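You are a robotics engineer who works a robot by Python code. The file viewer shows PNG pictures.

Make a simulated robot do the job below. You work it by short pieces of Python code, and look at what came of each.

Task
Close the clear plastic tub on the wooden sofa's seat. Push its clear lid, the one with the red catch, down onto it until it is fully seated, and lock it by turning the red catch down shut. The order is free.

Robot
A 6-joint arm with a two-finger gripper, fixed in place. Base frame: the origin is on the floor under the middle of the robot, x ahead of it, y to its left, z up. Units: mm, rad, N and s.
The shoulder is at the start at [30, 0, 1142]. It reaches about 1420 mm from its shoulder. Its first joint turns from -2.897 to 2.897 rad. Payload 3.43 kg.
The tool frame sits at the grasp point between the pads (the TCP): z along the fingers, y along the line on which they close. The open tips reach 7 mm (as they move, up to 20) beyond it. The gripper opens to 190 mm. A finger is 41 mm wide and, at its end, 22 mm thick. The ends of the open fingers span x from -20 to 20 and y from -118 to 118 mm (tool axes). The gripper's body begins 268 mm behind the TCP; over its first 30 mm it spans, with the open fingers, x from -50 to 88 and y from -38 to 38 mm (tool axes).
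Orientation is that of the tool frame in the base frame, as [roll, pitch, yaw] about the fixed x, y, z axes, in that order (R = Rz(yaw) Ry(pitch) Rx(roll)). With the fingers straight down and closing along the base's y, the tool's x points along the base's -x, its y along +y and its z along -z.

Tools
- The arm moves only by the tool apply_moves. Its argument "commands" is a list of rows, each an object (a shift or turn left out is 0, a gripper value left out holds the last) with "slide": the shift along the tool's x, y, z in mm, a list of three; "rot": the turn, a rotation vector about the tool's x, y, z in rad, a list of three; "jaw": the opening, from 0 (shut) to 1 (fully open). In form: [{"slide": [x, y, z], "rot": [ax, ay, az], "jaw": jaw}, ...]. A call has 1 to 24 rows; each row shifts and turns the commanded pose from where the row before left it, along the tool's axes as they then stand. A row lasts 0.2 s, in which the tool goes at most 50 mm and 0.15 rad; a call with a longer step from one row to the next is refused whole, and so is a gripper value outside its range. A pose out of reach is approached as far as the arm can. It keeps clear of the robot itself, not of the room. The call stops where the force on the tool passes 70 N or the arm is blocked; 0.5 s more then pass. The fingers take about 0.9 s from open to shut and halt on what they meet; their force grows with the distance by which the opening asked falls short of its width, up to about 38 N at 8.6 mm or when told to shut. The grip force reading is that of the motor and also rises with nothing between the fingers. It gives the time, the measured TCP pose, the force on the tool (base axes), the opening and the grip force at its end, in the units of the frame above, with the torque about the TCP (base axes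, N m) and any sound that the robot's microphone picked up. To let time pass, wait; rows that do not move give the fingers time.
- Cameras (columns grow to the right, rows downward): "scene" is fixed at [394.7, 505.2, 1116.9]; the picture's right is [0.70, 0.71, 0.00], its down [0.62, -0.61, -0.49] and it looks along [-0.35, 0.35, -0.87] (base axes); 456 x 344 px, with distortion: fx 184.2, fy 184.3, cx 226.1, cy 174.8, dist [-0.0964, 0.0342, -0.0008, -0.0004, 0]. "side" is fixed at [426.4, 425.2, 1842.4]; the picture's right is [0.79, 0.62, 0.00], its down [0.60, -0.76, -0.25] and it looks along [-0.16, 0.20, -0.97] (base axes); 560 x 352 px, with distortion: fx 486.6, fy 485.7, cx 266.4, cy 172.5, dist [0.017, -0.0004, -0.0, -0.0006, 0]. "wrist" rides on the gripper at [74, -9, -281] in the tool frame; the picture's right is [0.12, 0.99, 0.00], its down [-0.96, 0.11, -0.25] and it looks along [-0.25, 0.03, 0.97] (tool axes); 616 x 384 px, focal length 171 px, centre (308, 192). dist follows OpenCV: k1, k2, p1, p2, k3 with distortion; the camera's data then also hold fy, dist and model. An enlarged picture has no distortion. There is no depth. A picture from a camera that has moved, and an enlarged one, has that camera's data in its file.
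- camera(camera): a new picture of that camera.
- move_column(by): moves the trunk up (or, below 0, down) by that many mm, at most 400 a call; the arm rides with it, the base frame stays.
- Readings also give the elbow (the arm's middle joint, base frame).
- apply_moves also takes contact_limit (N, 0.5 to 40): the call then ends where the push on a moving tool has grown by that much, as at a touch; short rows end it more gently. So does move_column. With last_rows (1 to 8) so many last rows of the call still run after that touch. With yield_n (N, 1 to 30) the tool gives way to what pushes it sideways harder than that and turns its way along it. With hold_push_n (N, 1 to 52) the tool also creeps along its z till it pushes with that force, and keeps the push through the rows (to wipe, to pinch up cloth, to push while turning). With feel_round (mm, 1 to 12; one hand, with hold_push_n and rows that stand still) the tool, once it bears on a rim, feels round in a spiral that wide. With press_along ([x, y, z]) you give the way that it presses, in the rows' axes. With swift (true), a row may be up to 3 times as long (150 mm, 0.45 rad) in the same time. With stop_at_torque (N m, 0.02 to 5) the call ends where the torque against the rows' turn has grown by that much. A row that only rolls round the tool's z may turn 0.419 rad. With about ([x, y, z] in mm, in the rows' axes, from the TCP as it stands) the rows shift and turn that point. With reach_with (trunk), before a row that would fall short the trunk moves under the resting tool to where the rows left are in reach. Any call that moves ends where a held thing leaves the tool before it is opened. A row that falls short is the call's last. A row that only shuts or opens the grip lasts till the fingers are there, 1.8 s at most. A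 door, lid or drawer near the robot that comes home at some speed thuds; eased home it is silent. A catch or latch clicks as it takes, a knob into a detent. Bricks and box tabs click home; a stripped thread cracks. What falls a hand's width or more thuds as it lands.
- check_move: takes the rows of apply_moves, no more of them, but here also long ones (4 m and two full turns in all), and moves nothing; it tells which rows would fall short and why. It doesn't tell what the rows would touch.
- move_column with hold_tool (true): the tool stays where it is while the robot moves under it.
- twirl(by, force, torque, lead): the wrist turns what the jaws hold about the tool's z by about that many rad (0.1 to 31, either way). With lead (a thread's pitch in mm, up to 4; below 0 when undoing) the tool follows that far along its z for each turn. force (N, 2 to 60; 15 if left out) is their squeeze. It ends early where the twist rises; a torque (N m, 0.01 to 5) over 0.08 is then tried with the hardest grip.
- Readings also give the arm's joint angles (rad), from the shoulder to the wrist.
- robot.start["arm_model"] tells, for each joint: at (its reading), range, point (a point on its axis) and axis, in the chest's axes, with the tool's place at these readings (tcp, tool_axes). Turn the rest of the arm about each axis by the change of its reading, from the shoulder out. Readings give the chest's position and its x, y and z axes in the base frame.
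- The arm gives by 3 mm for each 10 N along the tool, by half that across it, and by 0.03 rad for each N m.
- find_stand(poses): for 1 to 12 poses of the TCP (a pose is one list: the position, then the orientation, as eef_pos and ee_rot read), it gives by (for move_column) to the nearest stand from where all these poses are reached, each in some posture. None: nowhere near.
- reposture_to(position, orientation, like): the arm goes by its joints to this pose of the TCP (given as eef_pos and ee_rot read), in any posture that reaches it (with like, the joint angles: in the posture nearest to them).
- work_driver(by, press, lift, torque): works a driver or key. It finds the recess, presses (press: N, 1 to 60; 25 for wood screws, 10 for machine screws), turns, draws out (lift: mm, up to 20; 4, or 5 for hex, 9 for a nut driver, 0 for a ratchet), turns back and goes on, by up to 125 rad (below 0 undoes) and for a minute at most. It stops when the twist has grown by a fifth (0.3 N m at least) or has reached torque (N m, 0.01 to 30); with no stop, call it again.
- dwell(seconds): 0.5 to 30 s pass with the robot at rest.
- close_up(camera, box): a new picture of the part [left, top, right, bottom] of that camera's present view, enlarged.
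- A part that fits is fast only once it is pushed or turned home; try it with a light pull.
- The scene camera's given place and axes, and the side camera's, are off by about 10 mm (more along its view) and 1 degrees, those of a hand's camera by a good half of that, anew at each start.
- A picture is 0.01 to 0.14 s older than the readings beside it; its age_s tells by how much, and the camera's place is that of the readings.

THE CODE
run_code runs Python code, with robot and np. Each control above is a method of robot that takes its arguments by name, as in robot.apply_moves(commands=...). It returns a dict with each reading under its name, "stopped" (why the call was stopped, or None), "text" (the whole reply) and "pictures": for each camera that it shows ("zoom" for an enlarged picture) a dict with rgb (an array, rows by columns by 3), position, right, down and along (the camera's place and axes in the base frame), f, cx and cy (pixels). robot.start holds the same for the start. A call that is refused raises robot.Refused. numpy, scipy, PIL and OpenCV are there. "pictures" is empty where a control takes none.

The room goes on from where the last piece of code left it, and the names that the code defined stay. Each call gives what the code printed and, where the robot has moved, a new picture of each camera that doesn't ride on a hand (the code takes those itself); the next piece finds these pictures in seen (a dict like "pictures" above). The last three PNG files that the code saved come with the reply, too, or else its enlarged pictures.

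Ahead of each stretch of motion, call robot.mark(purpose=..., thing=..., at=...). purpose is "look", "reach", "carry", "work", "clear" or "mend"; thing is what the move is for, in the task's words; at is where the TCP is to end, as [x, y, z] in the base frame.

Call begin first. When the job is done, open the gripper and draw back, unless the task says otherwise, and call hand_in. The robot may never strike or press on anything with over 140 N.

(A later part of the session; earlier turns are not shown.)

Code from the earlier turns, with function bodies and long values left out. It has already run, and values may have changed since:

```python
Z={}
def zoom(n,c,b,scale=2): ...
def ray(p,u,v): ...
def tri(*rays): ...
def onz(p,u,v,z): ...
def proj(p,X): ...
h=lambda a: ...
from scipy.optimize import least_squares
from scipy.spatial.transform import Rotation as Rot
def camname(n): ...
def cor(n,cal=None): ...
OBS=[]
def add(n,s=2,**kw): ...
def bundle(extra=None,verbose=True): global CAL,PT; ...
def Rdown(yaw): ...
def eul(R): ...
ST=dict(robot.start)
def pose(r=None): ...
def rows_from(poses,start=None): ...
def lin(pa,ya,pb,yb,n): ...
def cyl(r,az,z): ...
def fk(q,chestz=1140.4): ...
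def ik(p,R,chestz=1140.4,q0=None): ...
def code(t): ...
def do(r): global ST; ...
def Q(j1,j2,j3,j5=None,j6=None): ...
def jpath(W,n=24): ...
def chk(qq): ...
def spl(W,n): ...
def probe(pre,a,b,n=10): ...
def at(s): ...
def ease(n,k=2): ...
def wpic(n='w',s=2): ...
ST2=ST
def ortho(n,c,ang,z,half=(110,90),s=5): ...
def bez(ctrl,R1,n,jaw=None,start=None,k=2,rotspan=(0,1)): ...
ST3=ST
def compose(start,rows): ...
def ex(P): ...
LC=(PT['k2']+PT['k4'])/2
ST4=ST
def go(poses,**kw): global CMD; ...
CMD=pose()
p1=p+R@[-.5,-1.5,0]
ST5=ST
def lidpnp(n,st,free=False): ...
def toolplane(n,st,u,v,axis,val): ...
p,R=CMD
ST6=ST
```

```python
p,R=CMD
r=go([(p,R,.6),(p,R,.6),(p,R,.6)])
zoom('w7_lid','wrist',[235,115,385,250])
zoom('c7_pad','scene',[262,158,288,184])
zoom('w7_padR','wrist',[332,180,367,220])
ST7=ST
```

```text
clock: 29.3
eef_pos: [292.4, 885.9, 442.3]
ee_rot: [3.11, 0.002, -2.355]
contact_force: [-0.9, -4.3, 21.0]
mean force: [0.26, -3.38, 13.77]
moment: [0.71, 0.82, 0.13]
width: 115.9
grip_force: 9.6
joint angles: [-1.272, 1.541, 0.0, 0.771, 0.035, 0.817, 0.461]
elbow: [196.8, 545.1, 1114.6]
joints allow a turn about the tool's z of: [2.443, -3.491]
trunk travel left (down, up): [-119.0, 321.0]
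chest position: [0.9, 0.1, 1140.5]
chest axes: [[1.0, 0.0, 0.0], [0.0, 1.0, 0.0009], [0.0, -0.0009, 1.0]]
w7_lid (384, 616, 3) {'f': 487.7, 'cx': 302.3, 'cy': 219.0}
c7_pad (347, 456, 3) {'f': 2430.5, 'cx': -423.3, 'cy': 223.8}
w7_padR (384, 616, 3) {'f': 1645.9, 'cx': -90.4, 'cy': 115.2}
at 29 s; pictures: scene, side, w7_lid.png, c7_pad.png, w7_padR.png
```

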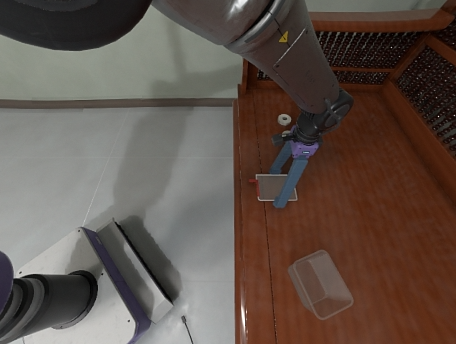

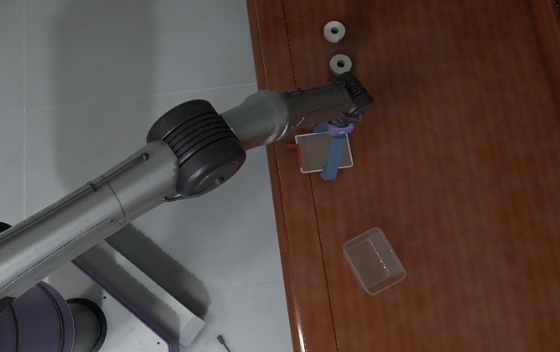

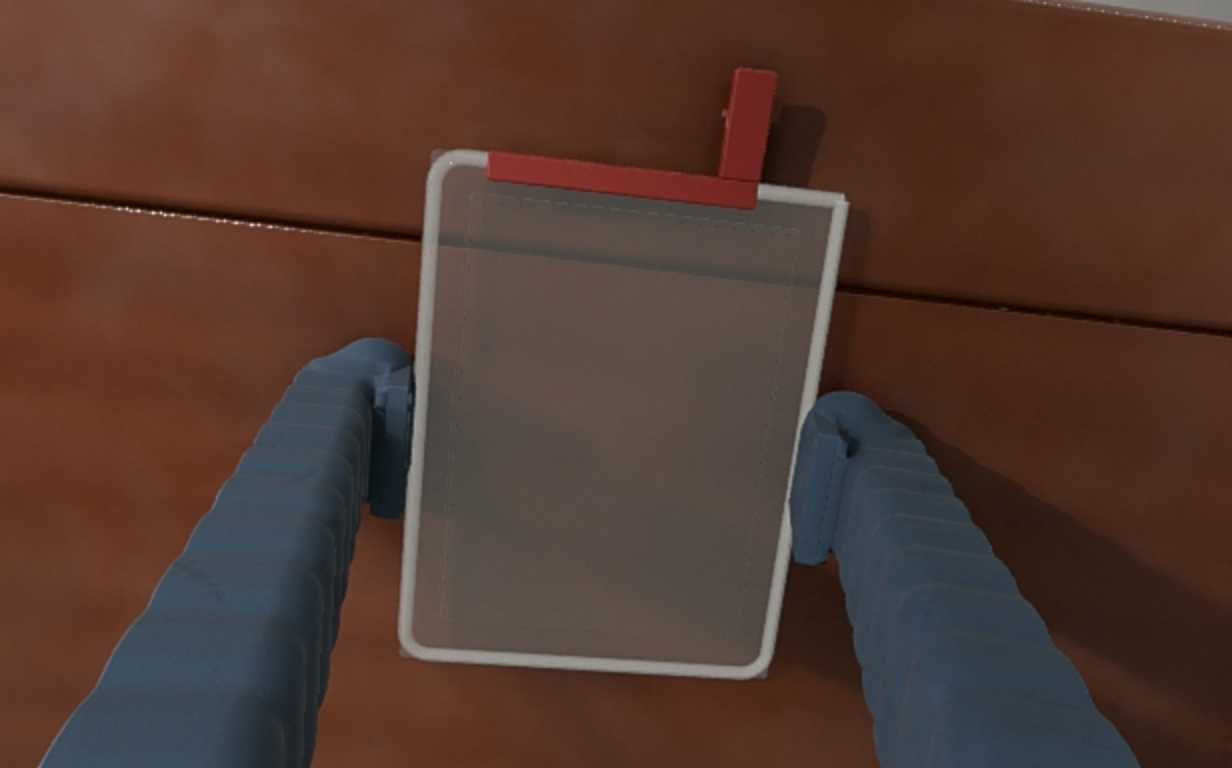

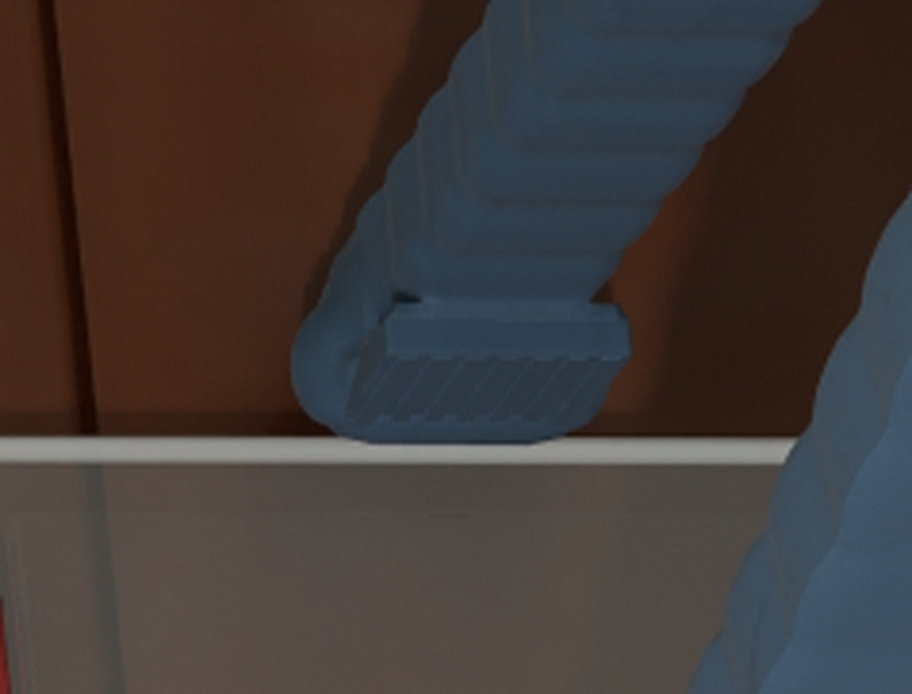

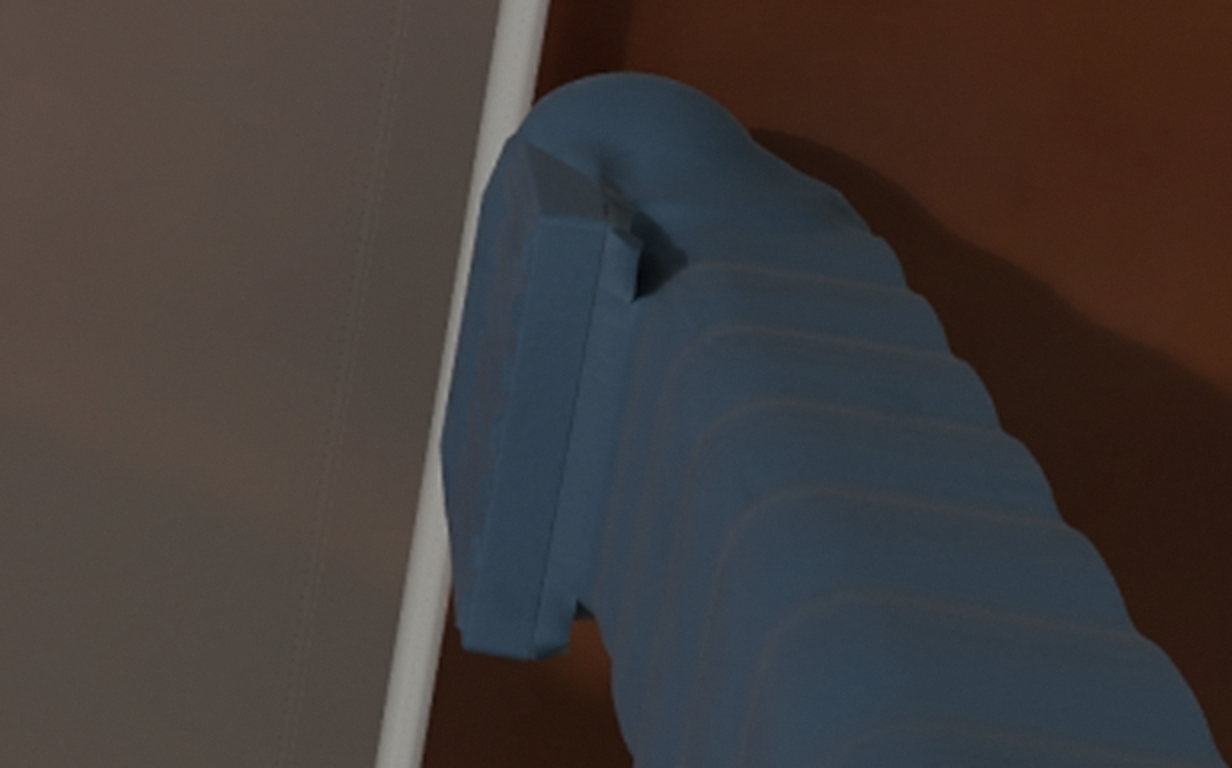

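```python
OB0=list(OBS)
add('w6_lid',fa=(774,72),fb=(732,68),a1=(758,184),a2=(753,212),b1=(484,154),b2=(482,180),k2=(768,695),k3=(393,656),k4=(428,151))
add('w7_lid',fa=(777,72),fb=(735,68),a1=(759,182),a2=(754,209),b1=(490,152),b2=(487,179),k2=(767,679),k3=(399,656),k4=(432,149))
for n,st in(('w6_lid',ST6),('w7_lid',ST7)): lidpnp(n,st); lidpnp(n,st,True)
for n,st,a,b in(('w3_padR',ST3,(541,246),(460,672)),('w5_padR',ST5,(527,214),(450,644)),('w7_padR',ST7,(541,216),(463,647))):
    print(n,st['width'],toolplane(n,st,*a,0,16.8),toolplane(n,st,*b,0,-19.8))
for n,st,a,b in(('c3_pad',ST3,(372,433),(624,434)),('c5_pad',ST5,(383,345),(627,346)),('c6_pad',ST6,(361,333),(601,334)),('c7_pad',ST7,(387,354),(630,355))):
    print(n,st['width'],toolplane(n,st,*a,0,16.8),toolplane(n,st,*b,0,-19.8))
# tape thickness
for z in(416,418,420,422,424):
    print(z,proj(cor('w3_tape'),np.r_[PT['tp1'][:2],z])*2-proj(cor('w3_tape'),PT['tp1'])*2)
r=robot.camera(camera='wrist'); print(r['text'])
zoom('c7_lid','scene',[240,155,310,215])
zoom('c7_padL','scene',[266,190,292,214])
zoom('w7_padL','wrist',[250,170,285,210])
```

```text
w6_lid lid [291.5 886.5 428.4] rot [0.0001, -0.0, -0.0005] in tool [-1.8  0.   7.8] rms 0.46
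w6_lid lid [291.5 886.4 428.3] rot [0.0064, 0.0008, -0.0006] in tool [-1.7  0.   7.9] rms 0.45
w7_lid lid [291.  889.5 431.3] rot [-0.0002, -0.0001, 0.0071] in tool [-1.6  3.2 11.1] rms 0.78
w7_lid lid [290.9 889.6 431.3] rot [-0.0315, -0.0326, 0.0073] in tool [-1.5  3.3 11.1] rms 0.35
w3_padR 144.1 [ 16.8  67.5 -28.2] [-19.8  67.5 -28. ]
w5_padR 113.9 [ 16.8  52.2 -32.5] [-19.8  52.4 -31. ]
w7_padR 115.9 [ 16.8  54.3 -33.7] [-19.8  54.7 -31.6]
c3_pad 144.1 [ 16.8  69.5 -24.9] [-19.8  68.6 -26.4]
c5_pad 113.9 [ 16.8  54.1 -27.4] [-19.8  53.1 -29.4]
c6_pad 132.8 [ 16.8  60.5 -30. ] [-19.8  59.9 -31.5]
c7_pad 115.9 [ 16.8  55.  -28.1] [-19.8  54.4 -29.5]
416 [-104.3  -61.5]
418 [-94.7 -55.9]
420 [-85.1 -50.2]
422 [-75.3 -44.4]
424 [-65.4 -38.6]
taken
c7_lid (347, 456, 3) {'f': 1041.2, 'cx': -54.4, 'cy': 114.1}
c7_padL (347, 456, 3) {'f': 2602.9, 'cx': -529.1, 'cy': -216.5}
w7_padL (384, 616, 3) {'f': 1645.9, 'cx': 696.8, 'cy': 211.2}
at 29 s; pictures: c7_lid.png, c7_padL.png, w7_padL.png
```

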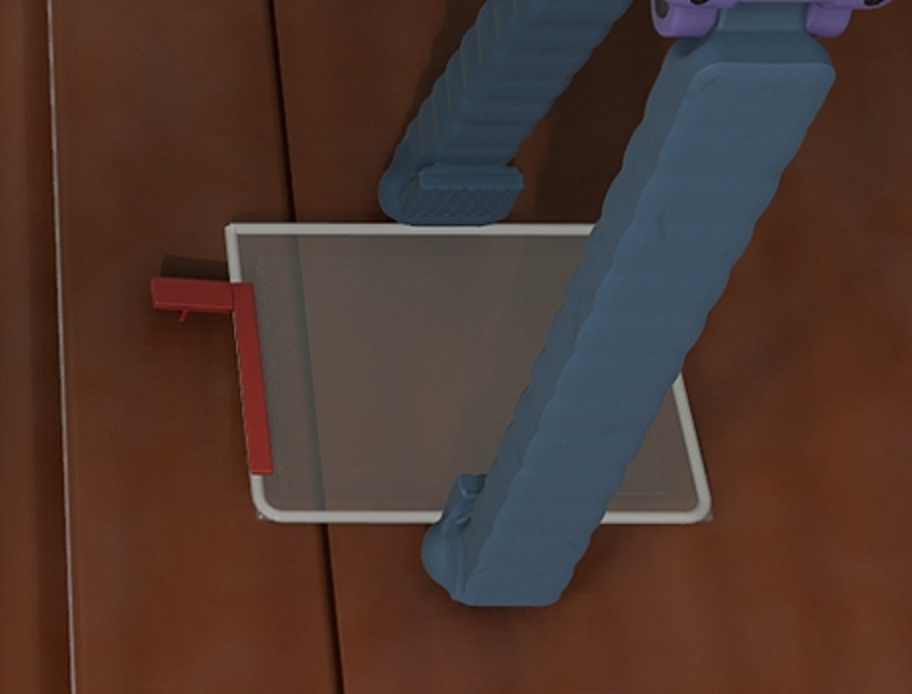

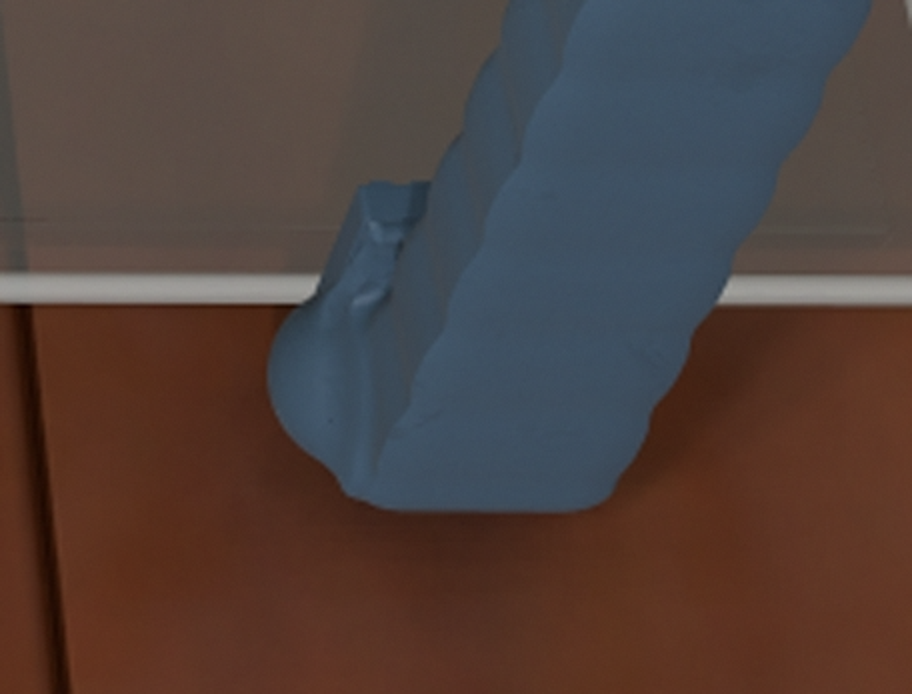

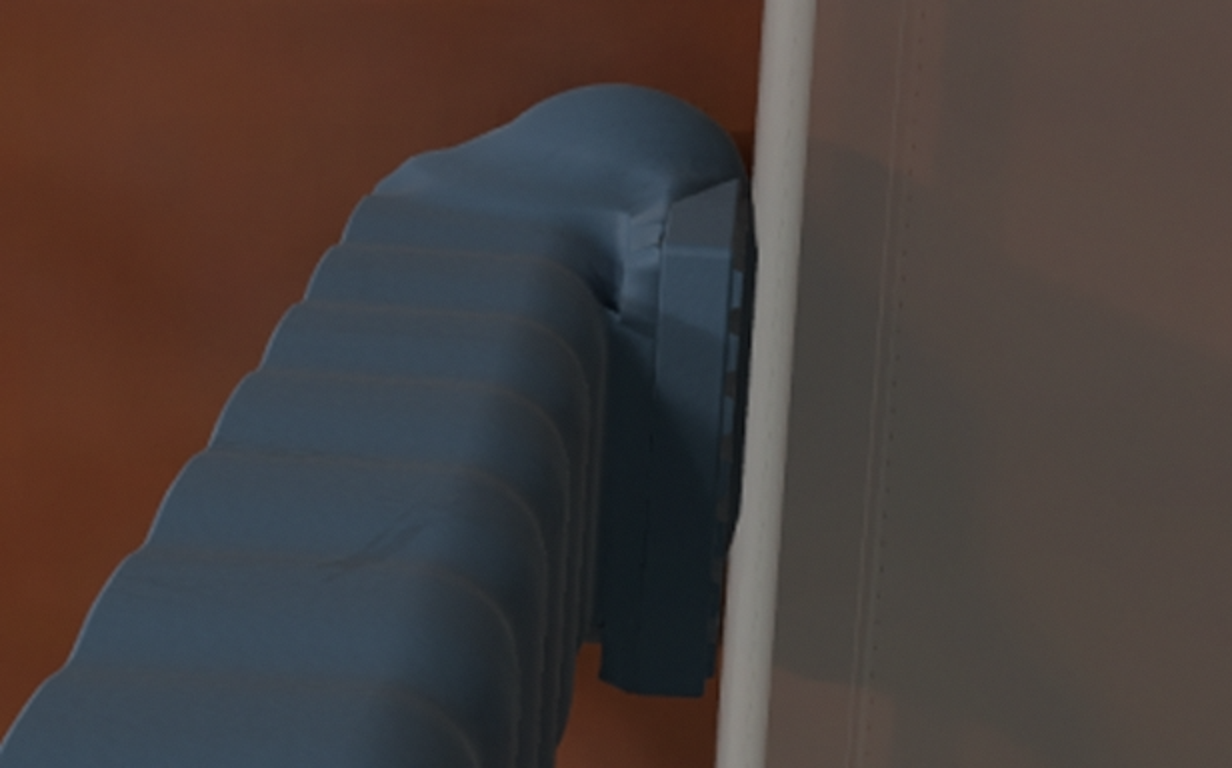

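```python
p,R=CMD
p1=p+[0,0,2]
r=go([(p1,R,128/190),(p1,R,128/190),(p1,R,125/190),(p1,R,121.8/190),(p1,R,121.8/190),(p1,R,121.8/190)])
zoom('w8_lid','wrist',[235,115,385,250])
zoom('w8_padL','wrist',[250,170,285,210])
zoom('w8_padR','wrist',[332,180,367,220])
ST8=ST
```

```text
clock: 31.4
eef_pos: [292.4, 885.5, 437.0]
ee_rot: [-3.141, 0.001, -2.35]
contact_force: [1.0, 0.4, 3.7]
mean force: [1.21, 0.11, 3.9]
moment: [-0.02, 0.02, -0.01]
width: 121.7
grip_force: 1.1
joint angles: [-1.285, 1.557, 0.0, 0.74, -0.002, 0.843, 0.494]
elbow: [189.4, 546.9, 1102.5]
joints allow a turn about the tool's z of: [2.443, -3.491]
trunk travel left (down, up): [-119.0, 321.0]
chest position: [1.2, 1.0, 1140.4]
chest axes: [[1.0, 0.0, -0.0004], [0.0, 1.0, 0.0], [0.0004, 0.0, 1.0]]
w8_lid (384, 616, 3) {'f': 487.7, 'cx': 302.3, 'cy': 219.0}
w8_padL (384, 616, 3) {'f': 1645.9, 'cx': 696.8, 'cy': 211.2}
w8_padR (384, 616, 3) {'f': 1645.9, 'cx': -90.4, 'cy': 115.2}
at 31 s; pictures: scene, side, w8_lid.png, w8_padL.png, w8_padR.png
```

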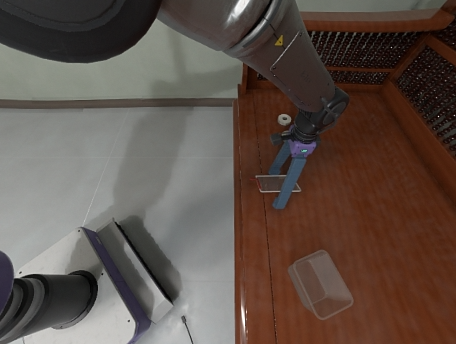

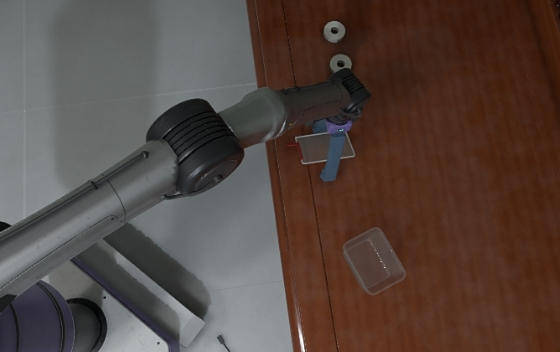

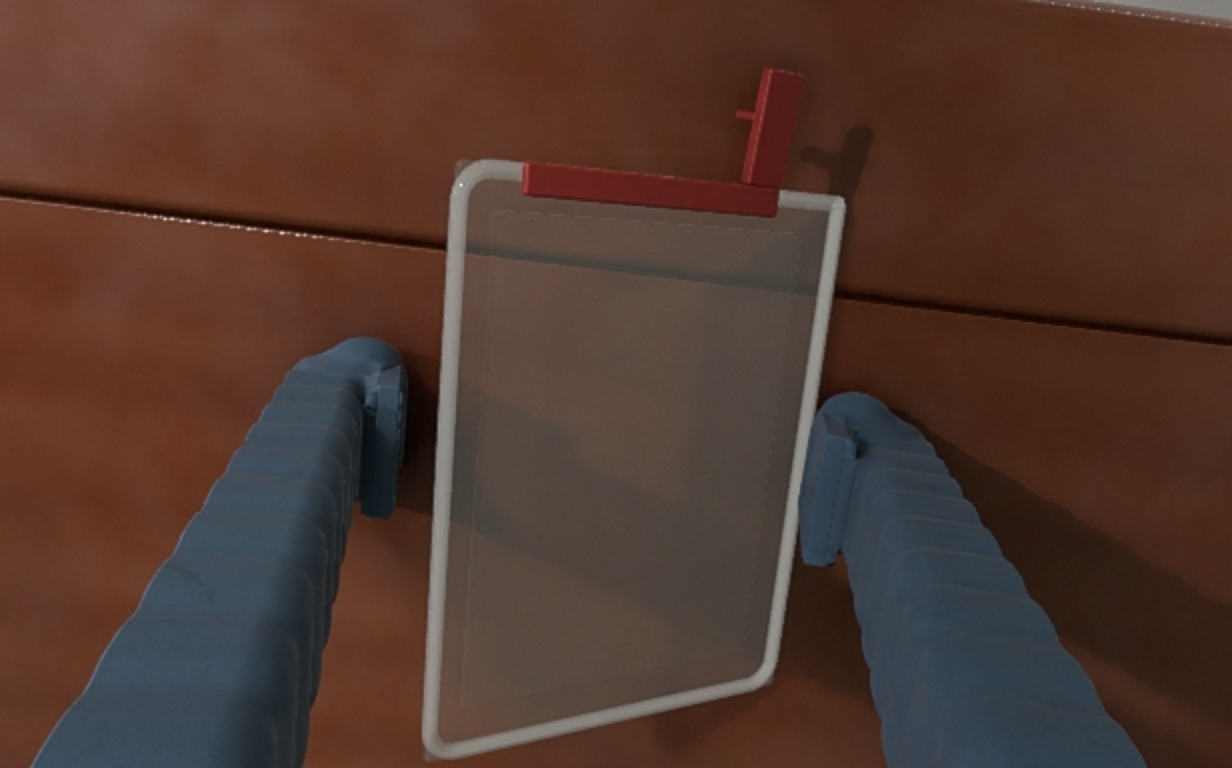

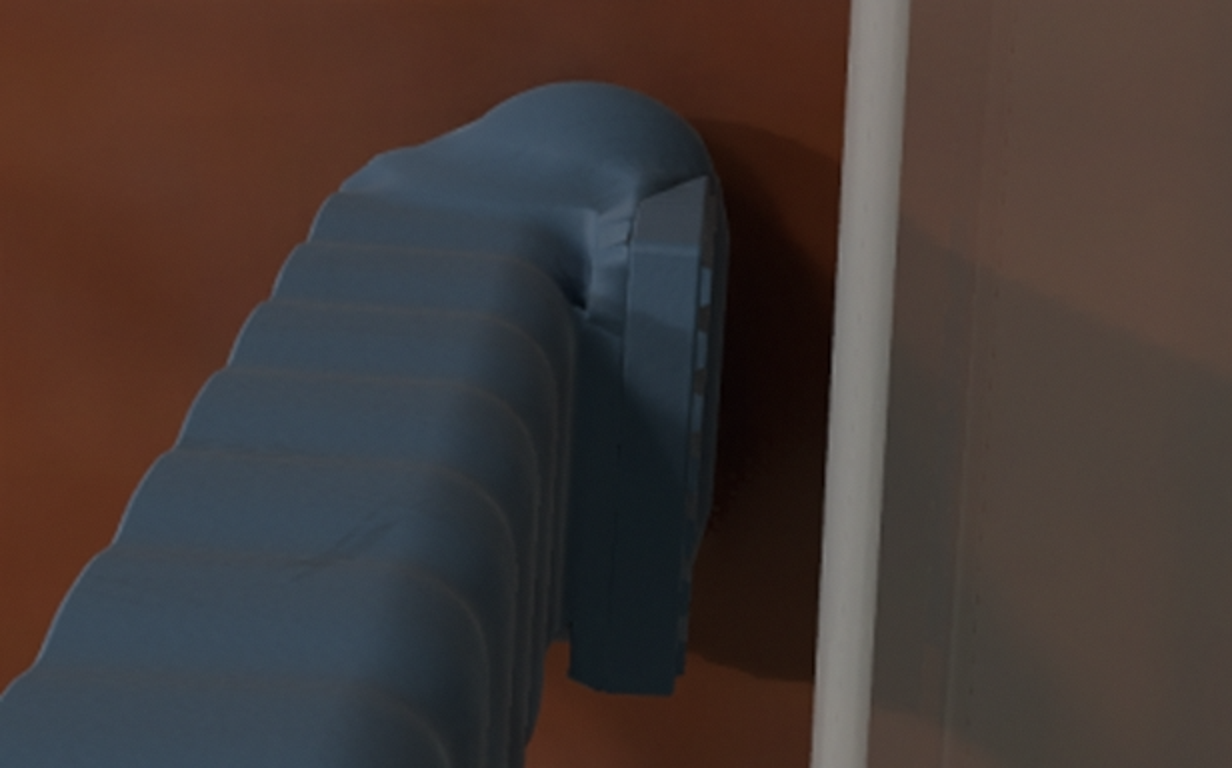

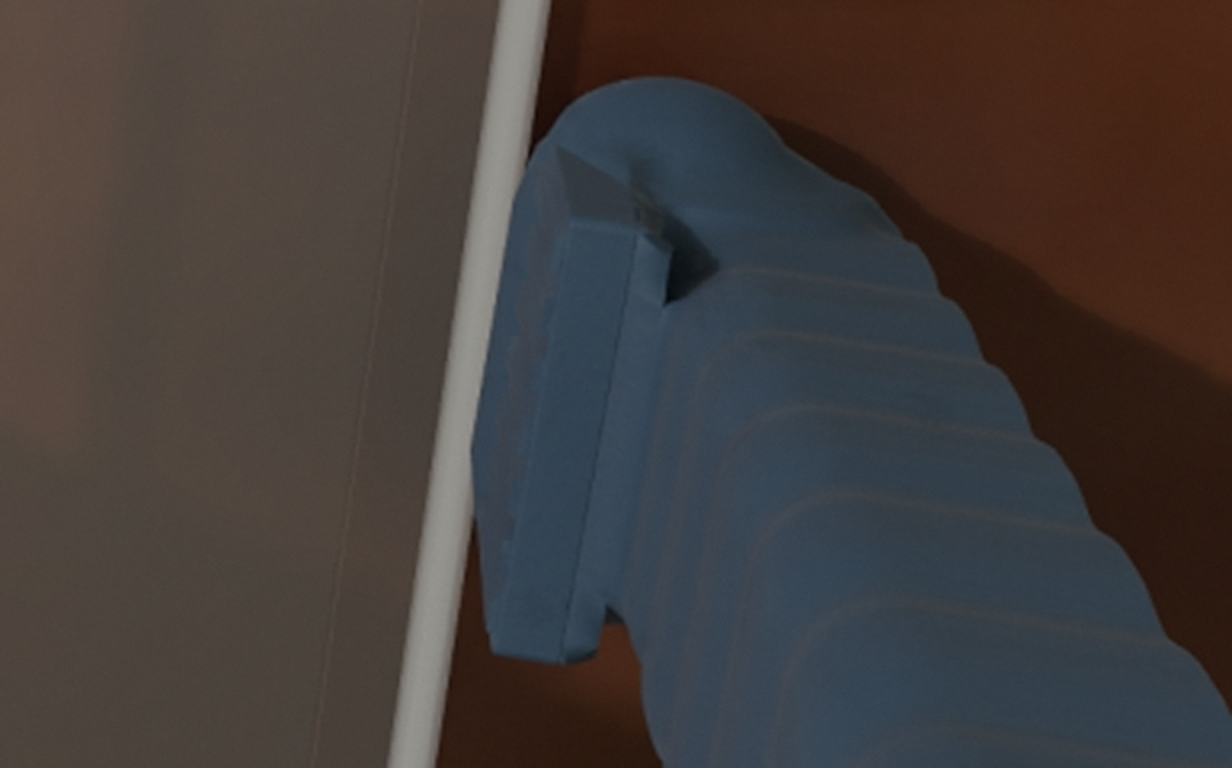

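```python
add('w8_lid',fa=(805,75),fb=(770,70),a1=(780,189),a2=(775,217),b1=(527,164),b2=(526,195),k2=(771,685),k3=(423,762),k4=(455,161))
def lidpnp(n,st,free=False,x0=None):
    ob=[o for o in OBS if o[0]==n]; p=cor(n)
    def f(x):
        Rr=Rot.from_rotvec(x[3:]).as_matrix()
        return np.r_[np.ravel([proj(p,LC+x[:3]+Rr@(PT[k]-LC))-[u,v] for _,k,u,v in ob]),x[3:5]*(.01 if free else 1000)]
    s=least_squares(f,np.zeros(6) if x0 is None else x0); pp,RR=pose(st)
    Rl=Rot.from_rotvec(s.x[3:]).as_matrix()@Rdown(.785)
    print(n,'lid',LC+s.x[:3],'rot',s.x[3:].round(4).tolist(),'in tool',RR.T@(LC+s.x[:3]-pp),Rot.from_matrix(RR.T@Rl).as_rotvec().round(4).tolist(),'rms',np.sqrt(np.mean(s.fun**2)).round(2))
    for sg in(1,-1):
        e=LC+s.x[:3]+Rl@[0,sg*60.8,0]; print('   edge',sg,e,RR.T@(e-pp))
    return LC+s.x[:3],Rl
for n,st in(('w5_lid',ST5),('w6_lid',ST6),('w7_lid',ST7),('w8_lid',ST8)):
    lidpnp(n,st,True); pp,RR=pose(st); print('   cam in tool',RR.T@(Z[n]['position']-pp))
zoom('w8b_lid','wrist',[235,115,385,250])
zoom('c8_lid','scene',[240,155,310,215])
zoom('s8_lid','side',[280,112,370,188])
```

```text
w5_lid lid [291.7 887.3 429.3] rot [0.0014, 0.0105, -0.0009] in tool [-0.8 -0.4 14.9] [-0.01, 0.0085, 0.0005] rms 0.35
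   edge 1 [248.7 930.3 429.8] [-0.8 60.4 14.3]
   edge -1 [334.6 844.2 428.8] [ -0.7 -61.2  15.5]
   cam in tool [  74.2   -9.  -279.5]
w6_lid lid [291.5 886.4 428.3] rot [0.0065, 0.0008, -0.0006] in tool [-1.7  0.   7.9] [-0.0067, -0.005, 0.0012] rms 0.45
   edge 1 [248.6 929.5 428.6] [-1.8 60.8  7.5]
   edge -1 [334.5 843.4 428. ] [ -1.7 -60.8   8.3]
   cam in tool [  73.9   -9.7 -278. ]
w7_lid lid [290.9 889.6 431.3] rot [-0.0315, -0.0326, 0.0073] in tool [-1.5  3.3 11.1] [0.0769, 0.0014, -0.0058] rms 0.35
   edge 1 [247.6 932.2 428.6] [-1.2 63.9 15.8]
   edge -1 [334.1 846.9 434.1] [ -1.9 -57.3   6.4]
   cam in tool [  73.1   -7.3 -279. ]
w8_lid lid [285.6 894.4 454. ] rot [-0.3653, -0.3736, 0.0245] in tool [ -1.6  11.  -17. ] [0.5219, -0.0034, -0.0183] rms 0.31
   edge 1 [247.5 930.7 423.7] [-0.6 63.7 13.3]
   edge -1 [323.8 858.1 484.4] [ -2.6 -41.6 -47.3]
   cam in tool [  75.8   -7.7 -279.6]
w8b_lid (384, 616, 3) {'f': 487.7, 'cx': 302.3, 'cy': 219.0}
c8_lid (347, 456, 3) {'f': 1041.2, 'cx': -54.4, 'cy': 114.1}
s8_lid (350, 560, 3) {'f': 2237.9, 'cx': 10.6, 'cy': 278.7}
at 31 s; pictures: w8b_lid.png, c8_lid.png, s8_lid.png
```

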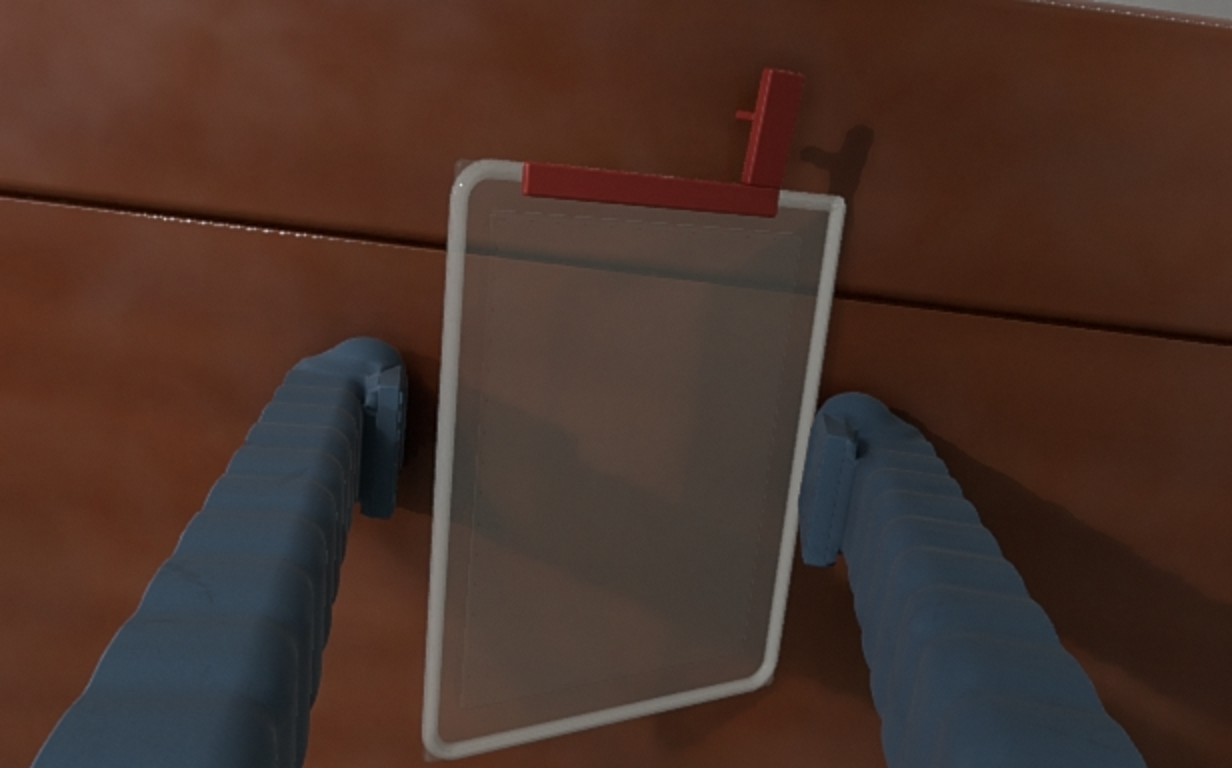

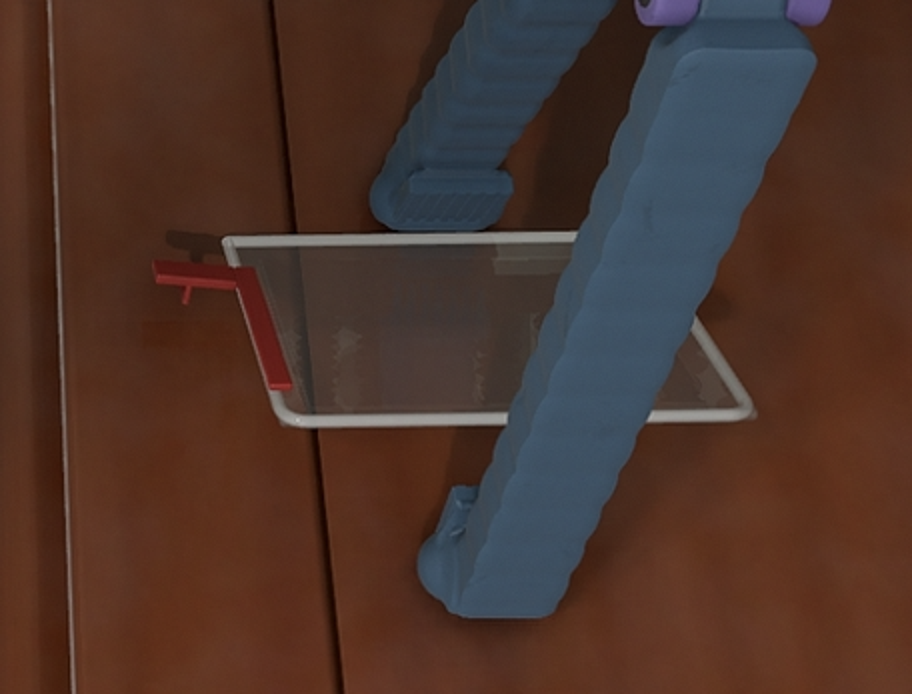

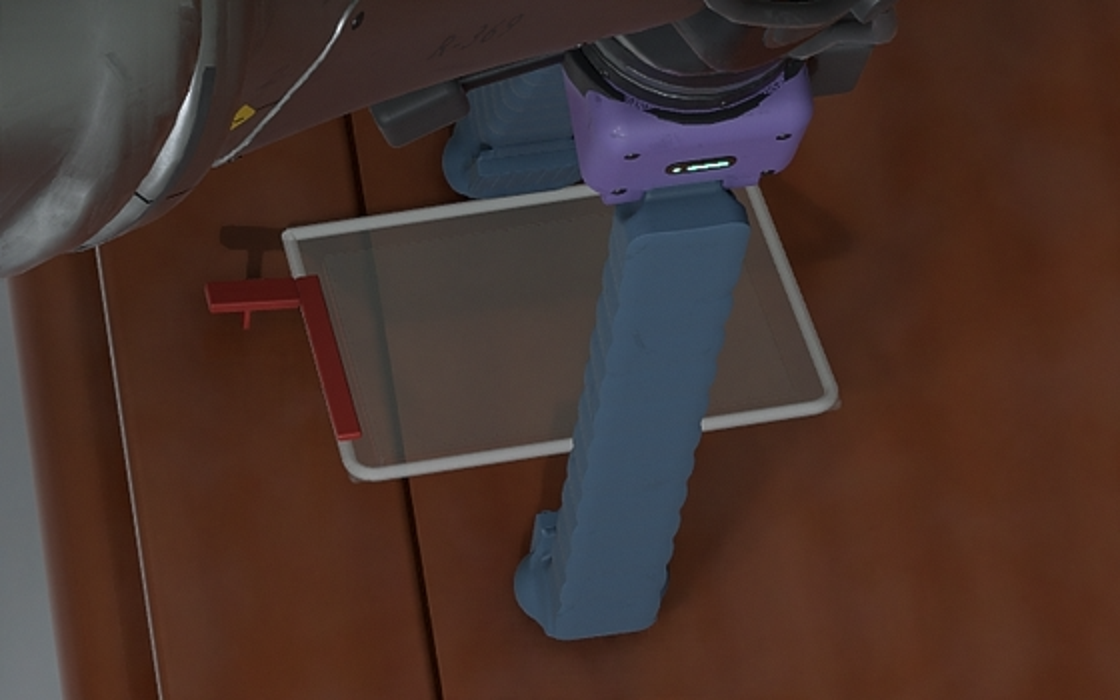

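```python
p,R=CMD
r=go([(p+[0,0,2.5],R,None),(p+[0,0,5],R,None),(p+[0,0,7.5],R,None),(p+[0,0,10],R,None),(p+[0,0,11],R,None),(p+[0,0,11],R,132/190)])
zoom('w9_lid','wrist',[235,115,385,250])
zoom('c9_lid','scene',[240,155,310,215])
ST9=ST
```

```text
clock: 32.9
eef_pos: [291.5, 884.9, 445.6]
ee_rot: [3.141, 0.001, -2.35]
contact_force: [-0.2, 0.2, 0.4]
moment: [-0.04, -0.01, 0.01]
width: 132.5
grip_force: 0.0
joint angles: [-1.285, 1.538, 0.0, 0.763, 0.0, 0.838, 0.496]
elbow: [186.7, 546.2, 1114.9]
joints allow a turn about the tool's z of: [2.443, -3.491]
trunk travel left (down, up): [-119.0, 321.0]
chest position: [0.6, 0.3, 1140.3]
chest axes: [[1.0, 0.0, -0.0004], [0.0, 1.0, -0.0002], [0.0004, 0.0002, 1.0]]
w9_lid (384, 616, 3) {'f': 487.7, 'cx': 302.3, 'cy': 219.0}
c9_lid (347, 456, 3) {'f': 1041.2, 'cx': -54.4, 'cy': 114.1}
at 33 s; pictures: scene, side, w9_lid.png, c9_lid.png
```

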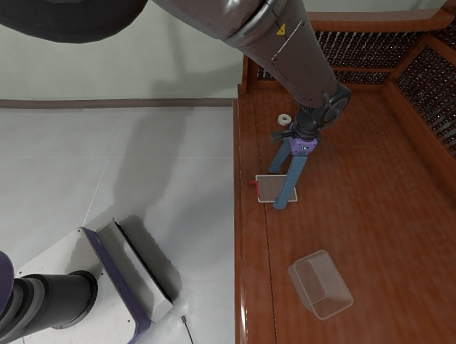

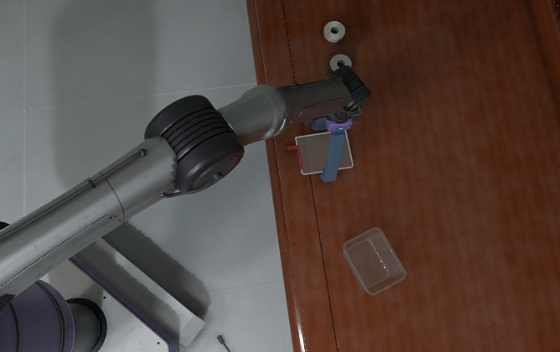

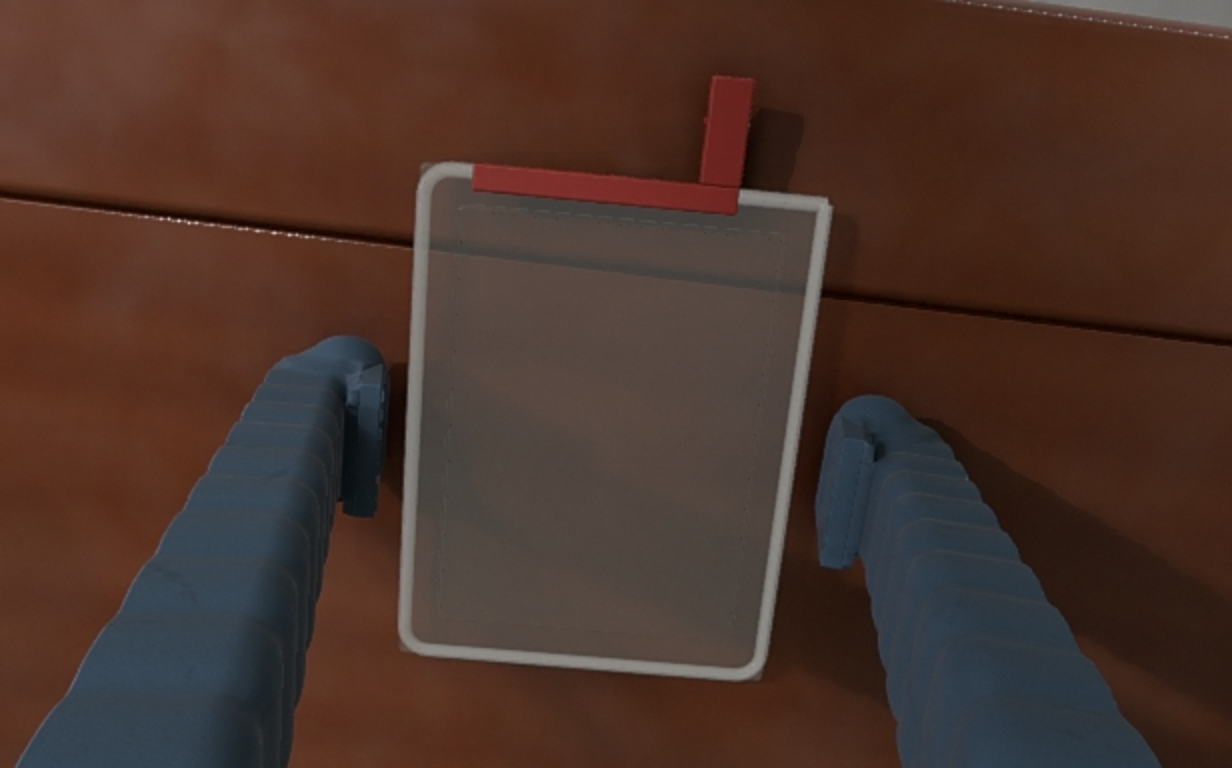

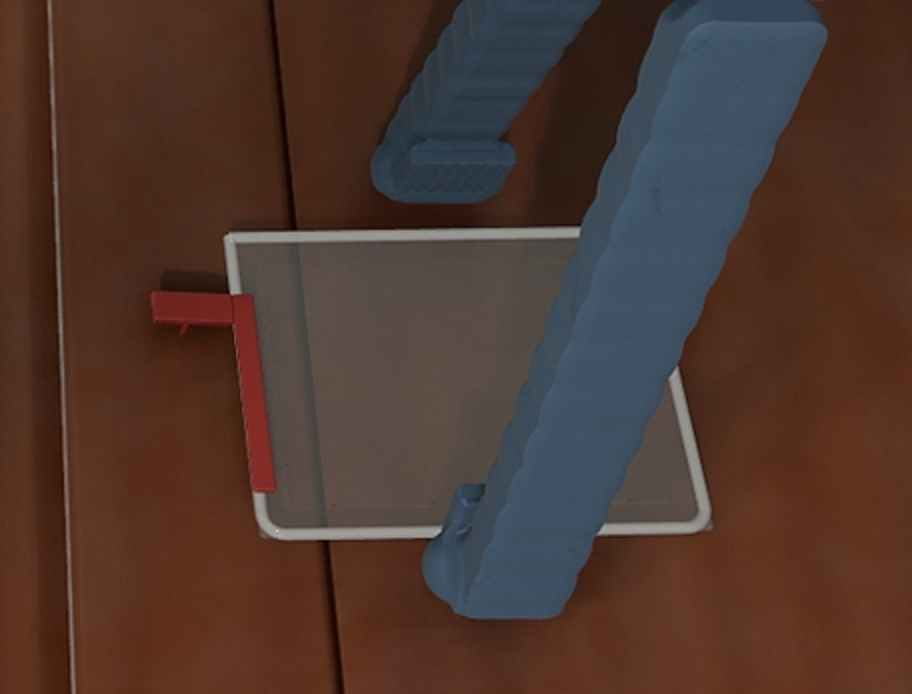

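```python
add('w9_lid',fa=(754,79),fb=(712,76),a1=(740,188),a2=(736,214),b1=(475,165),b2=(473,191),k2=(761,682),k3=(400,651),k4=(422,163))
c,Rl=lidpnp('w9_lid',ST9)
p,R=CMD
R1=Rot.from_euler('z',.018).as_matrix()@R
p1=p+R@[-2.5,-.7,0]+[0,0,-11]
ps=bez([p1],R1,4,start=CMD,k=1)
ps+= [(p1,R1,129/190),(p1,R1,125.8/190),(p1,R1,122.6/190),(p1,R1,119.4/190),(p1,R1,None),(p1,R1,None)]
r=go(ps)
zoom('w10_lid','wrist',[235,115,385,250])
zoom('w10_padL','wrist',[250,170,285,210])
zoom('w10_padR','wrist',[332,180,367,220])
ST10=ST
```

```text
w9_lid lid [293.7 887.  429.8] rot [0.0, 0.0, 0.0274] in tool [-3.  -0.1 15.8] [0.0005, 0.001, -0.0208] rms 0.42
   edge 1 [249.5 928.8 429.8] [-1.7 60.7 15.9]
   edge -1 [337.8 845.2 429.8] [ -4.2 -60.9  15.8]
clock: 36.4
eef_pos: [294.3, 887.3, 436.6]
ee_rot: [3.14, 0.0, -2.338]
contact_force: [0.1, -0.9, 6.7]
mean force: [-0.15, -1.26, 5.05]
moment: [-0.02, 0.01, 0.03]
width: 118.8
grip_force: 0.5
joint angles: [-1.281, 1.564, 0.0, 0.721, 0.002, 0.859, 0.476]
elbow: [191.5, 547.3, 1100.0]
joints allow a turn about the tool's z of: [2.443, -3.491]
trunk travel left (down, up): [-119.0, 321.0]
chest position: [0.4, 0.0, 1140.4]
chest axes: [[1.0, 0.0, -0.0003], [0.0, 1.0, 0.0002], [0.0003, -0.0002, 1.0]]
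w10_lid (384, 616, 3) {'f': 487.7, 'cx': 302.3, 'cy': 219.0}
w10_padL (384, 616, 3) {'f': 1645.9, 'cx': 696.8, 'cy': 211.2}
w10_padR (384, 616, 3) {'f': 1645.9, 'cx': -90.4, 'cy': 115.2}
at 36 s; pictures: scene, side, w10_lid.png, w10_padL.png, w10_padR.png
```

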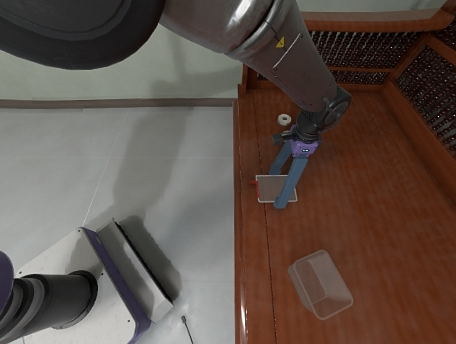

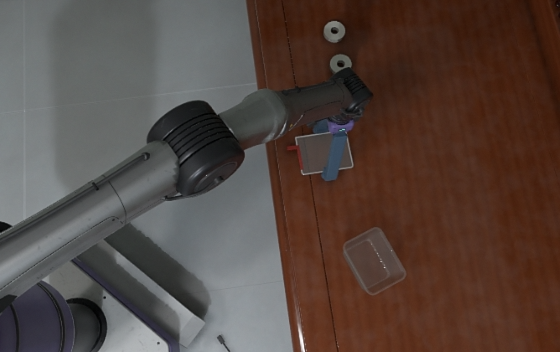

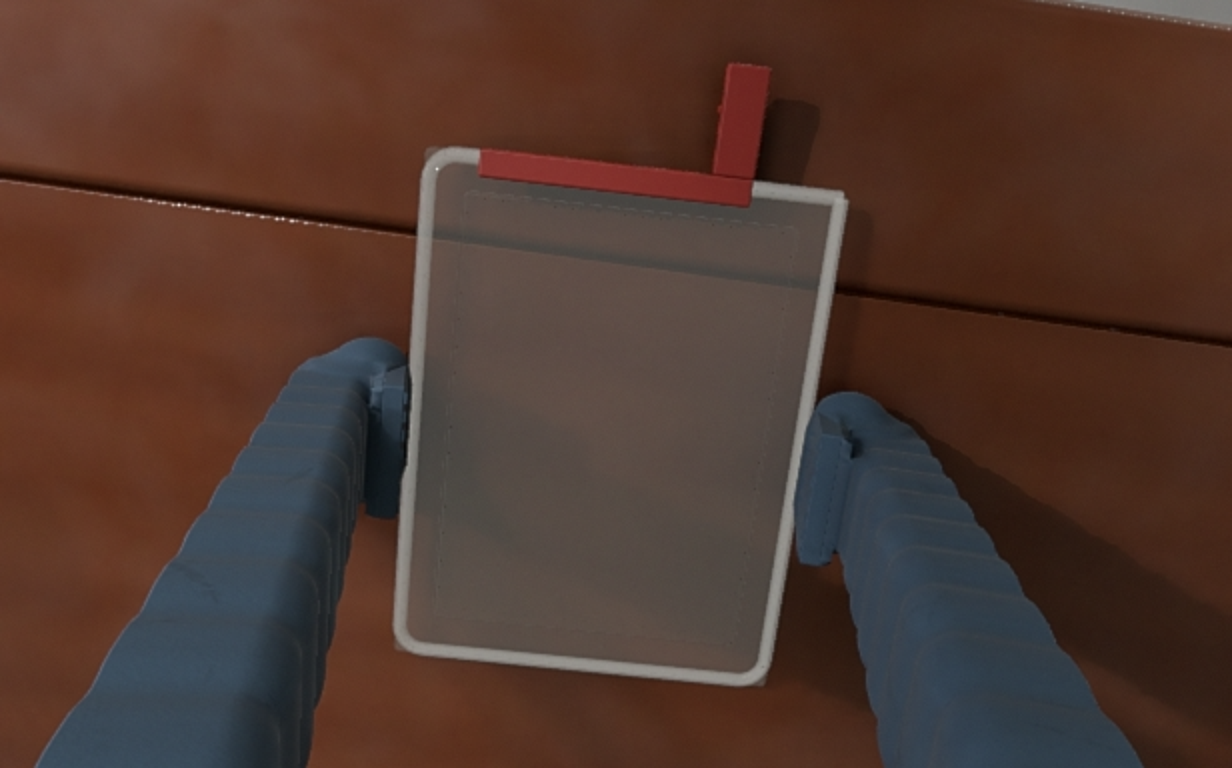

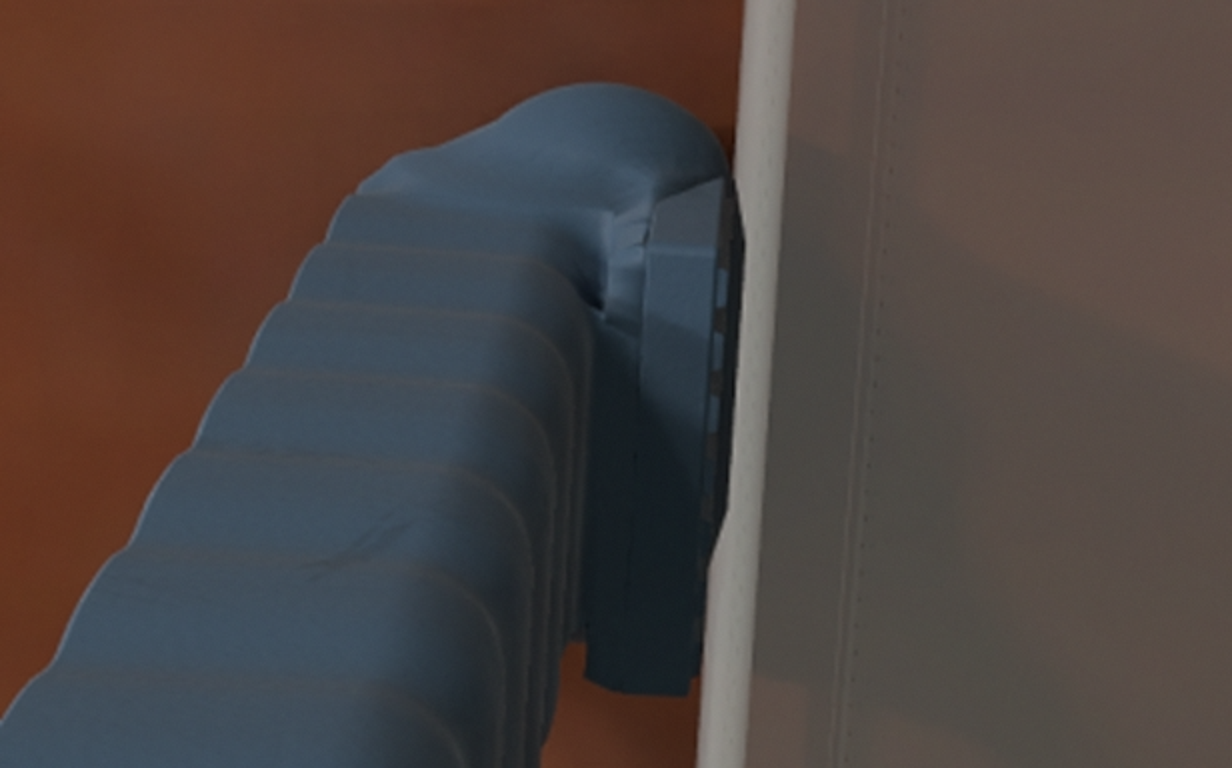

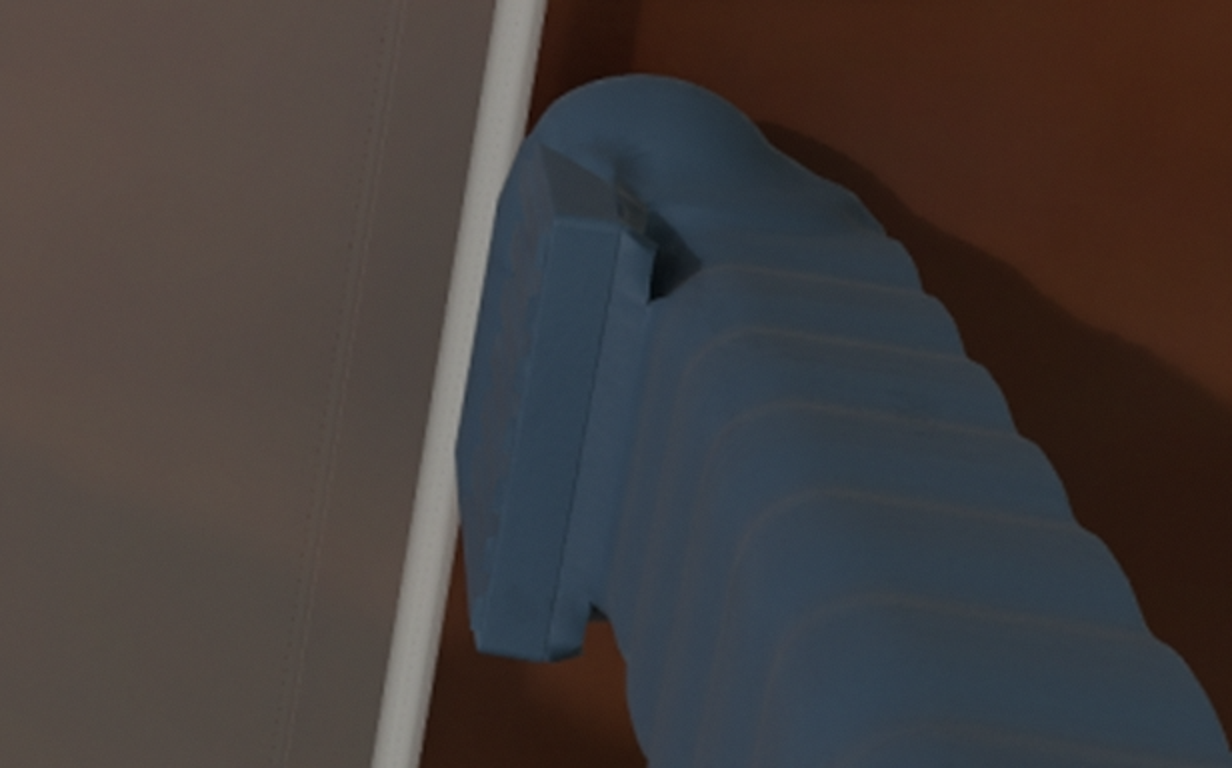

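```python
p,R=CMD
r=go([(p,R,116.35/190),(p,R,None),(p,R,None)])
zoom('w11_lid','wrist',[235,115,385,250])
zoom('w11_padL','wrist',[250,170,285,210])
zoom('w11_padR','wrist',[332,180,367,220])
ST11=ST
```

```text
clock: 37.4
eef_pos: [295.5, 886.7, 441.4]
ee_rot: [3.14, 0.0, -2.338]
contact_force: [-0.2, -3.2, 14.6]
mean force: [0.11, -2.34, 11.35]
moment: [0.0, 0.0, -0.01]
width: 116.5
grip_force: 1.6
joint angles: [-1.281, 1.557, 0.0, 0.728, 0.002, 0.857, 0.476]
elbow: [192.0, 547.9, 1103.5]
joints allow a turn about the tool's z of: [2.443, -3.491]
trunk travel left (down, up): [-119.0, 321.0]
chest position: [0.1, -1.0, 1140.4]
chest axes: [[1.0, 0.0, -0.0001], [0.0, 1.0, 0.0006], [0.0001, -0.0006, 1.0]]
w11_lid (384, 616, 3) {'f': 487.7, 'cx': 302.3, 'cy': 219.0}
w11_padL (384, 616, 3) {'f': 1645.9, 'cx': 696.8, 'cy': 211.2}
w11_padR (384, 616, 3) {'f': 1645.9, 'cx': -90.4, 'cy': 115.2}
at 37 s; pictures: scene, side, w11_lid.png, w11_padL.png, w11_padR.png
```

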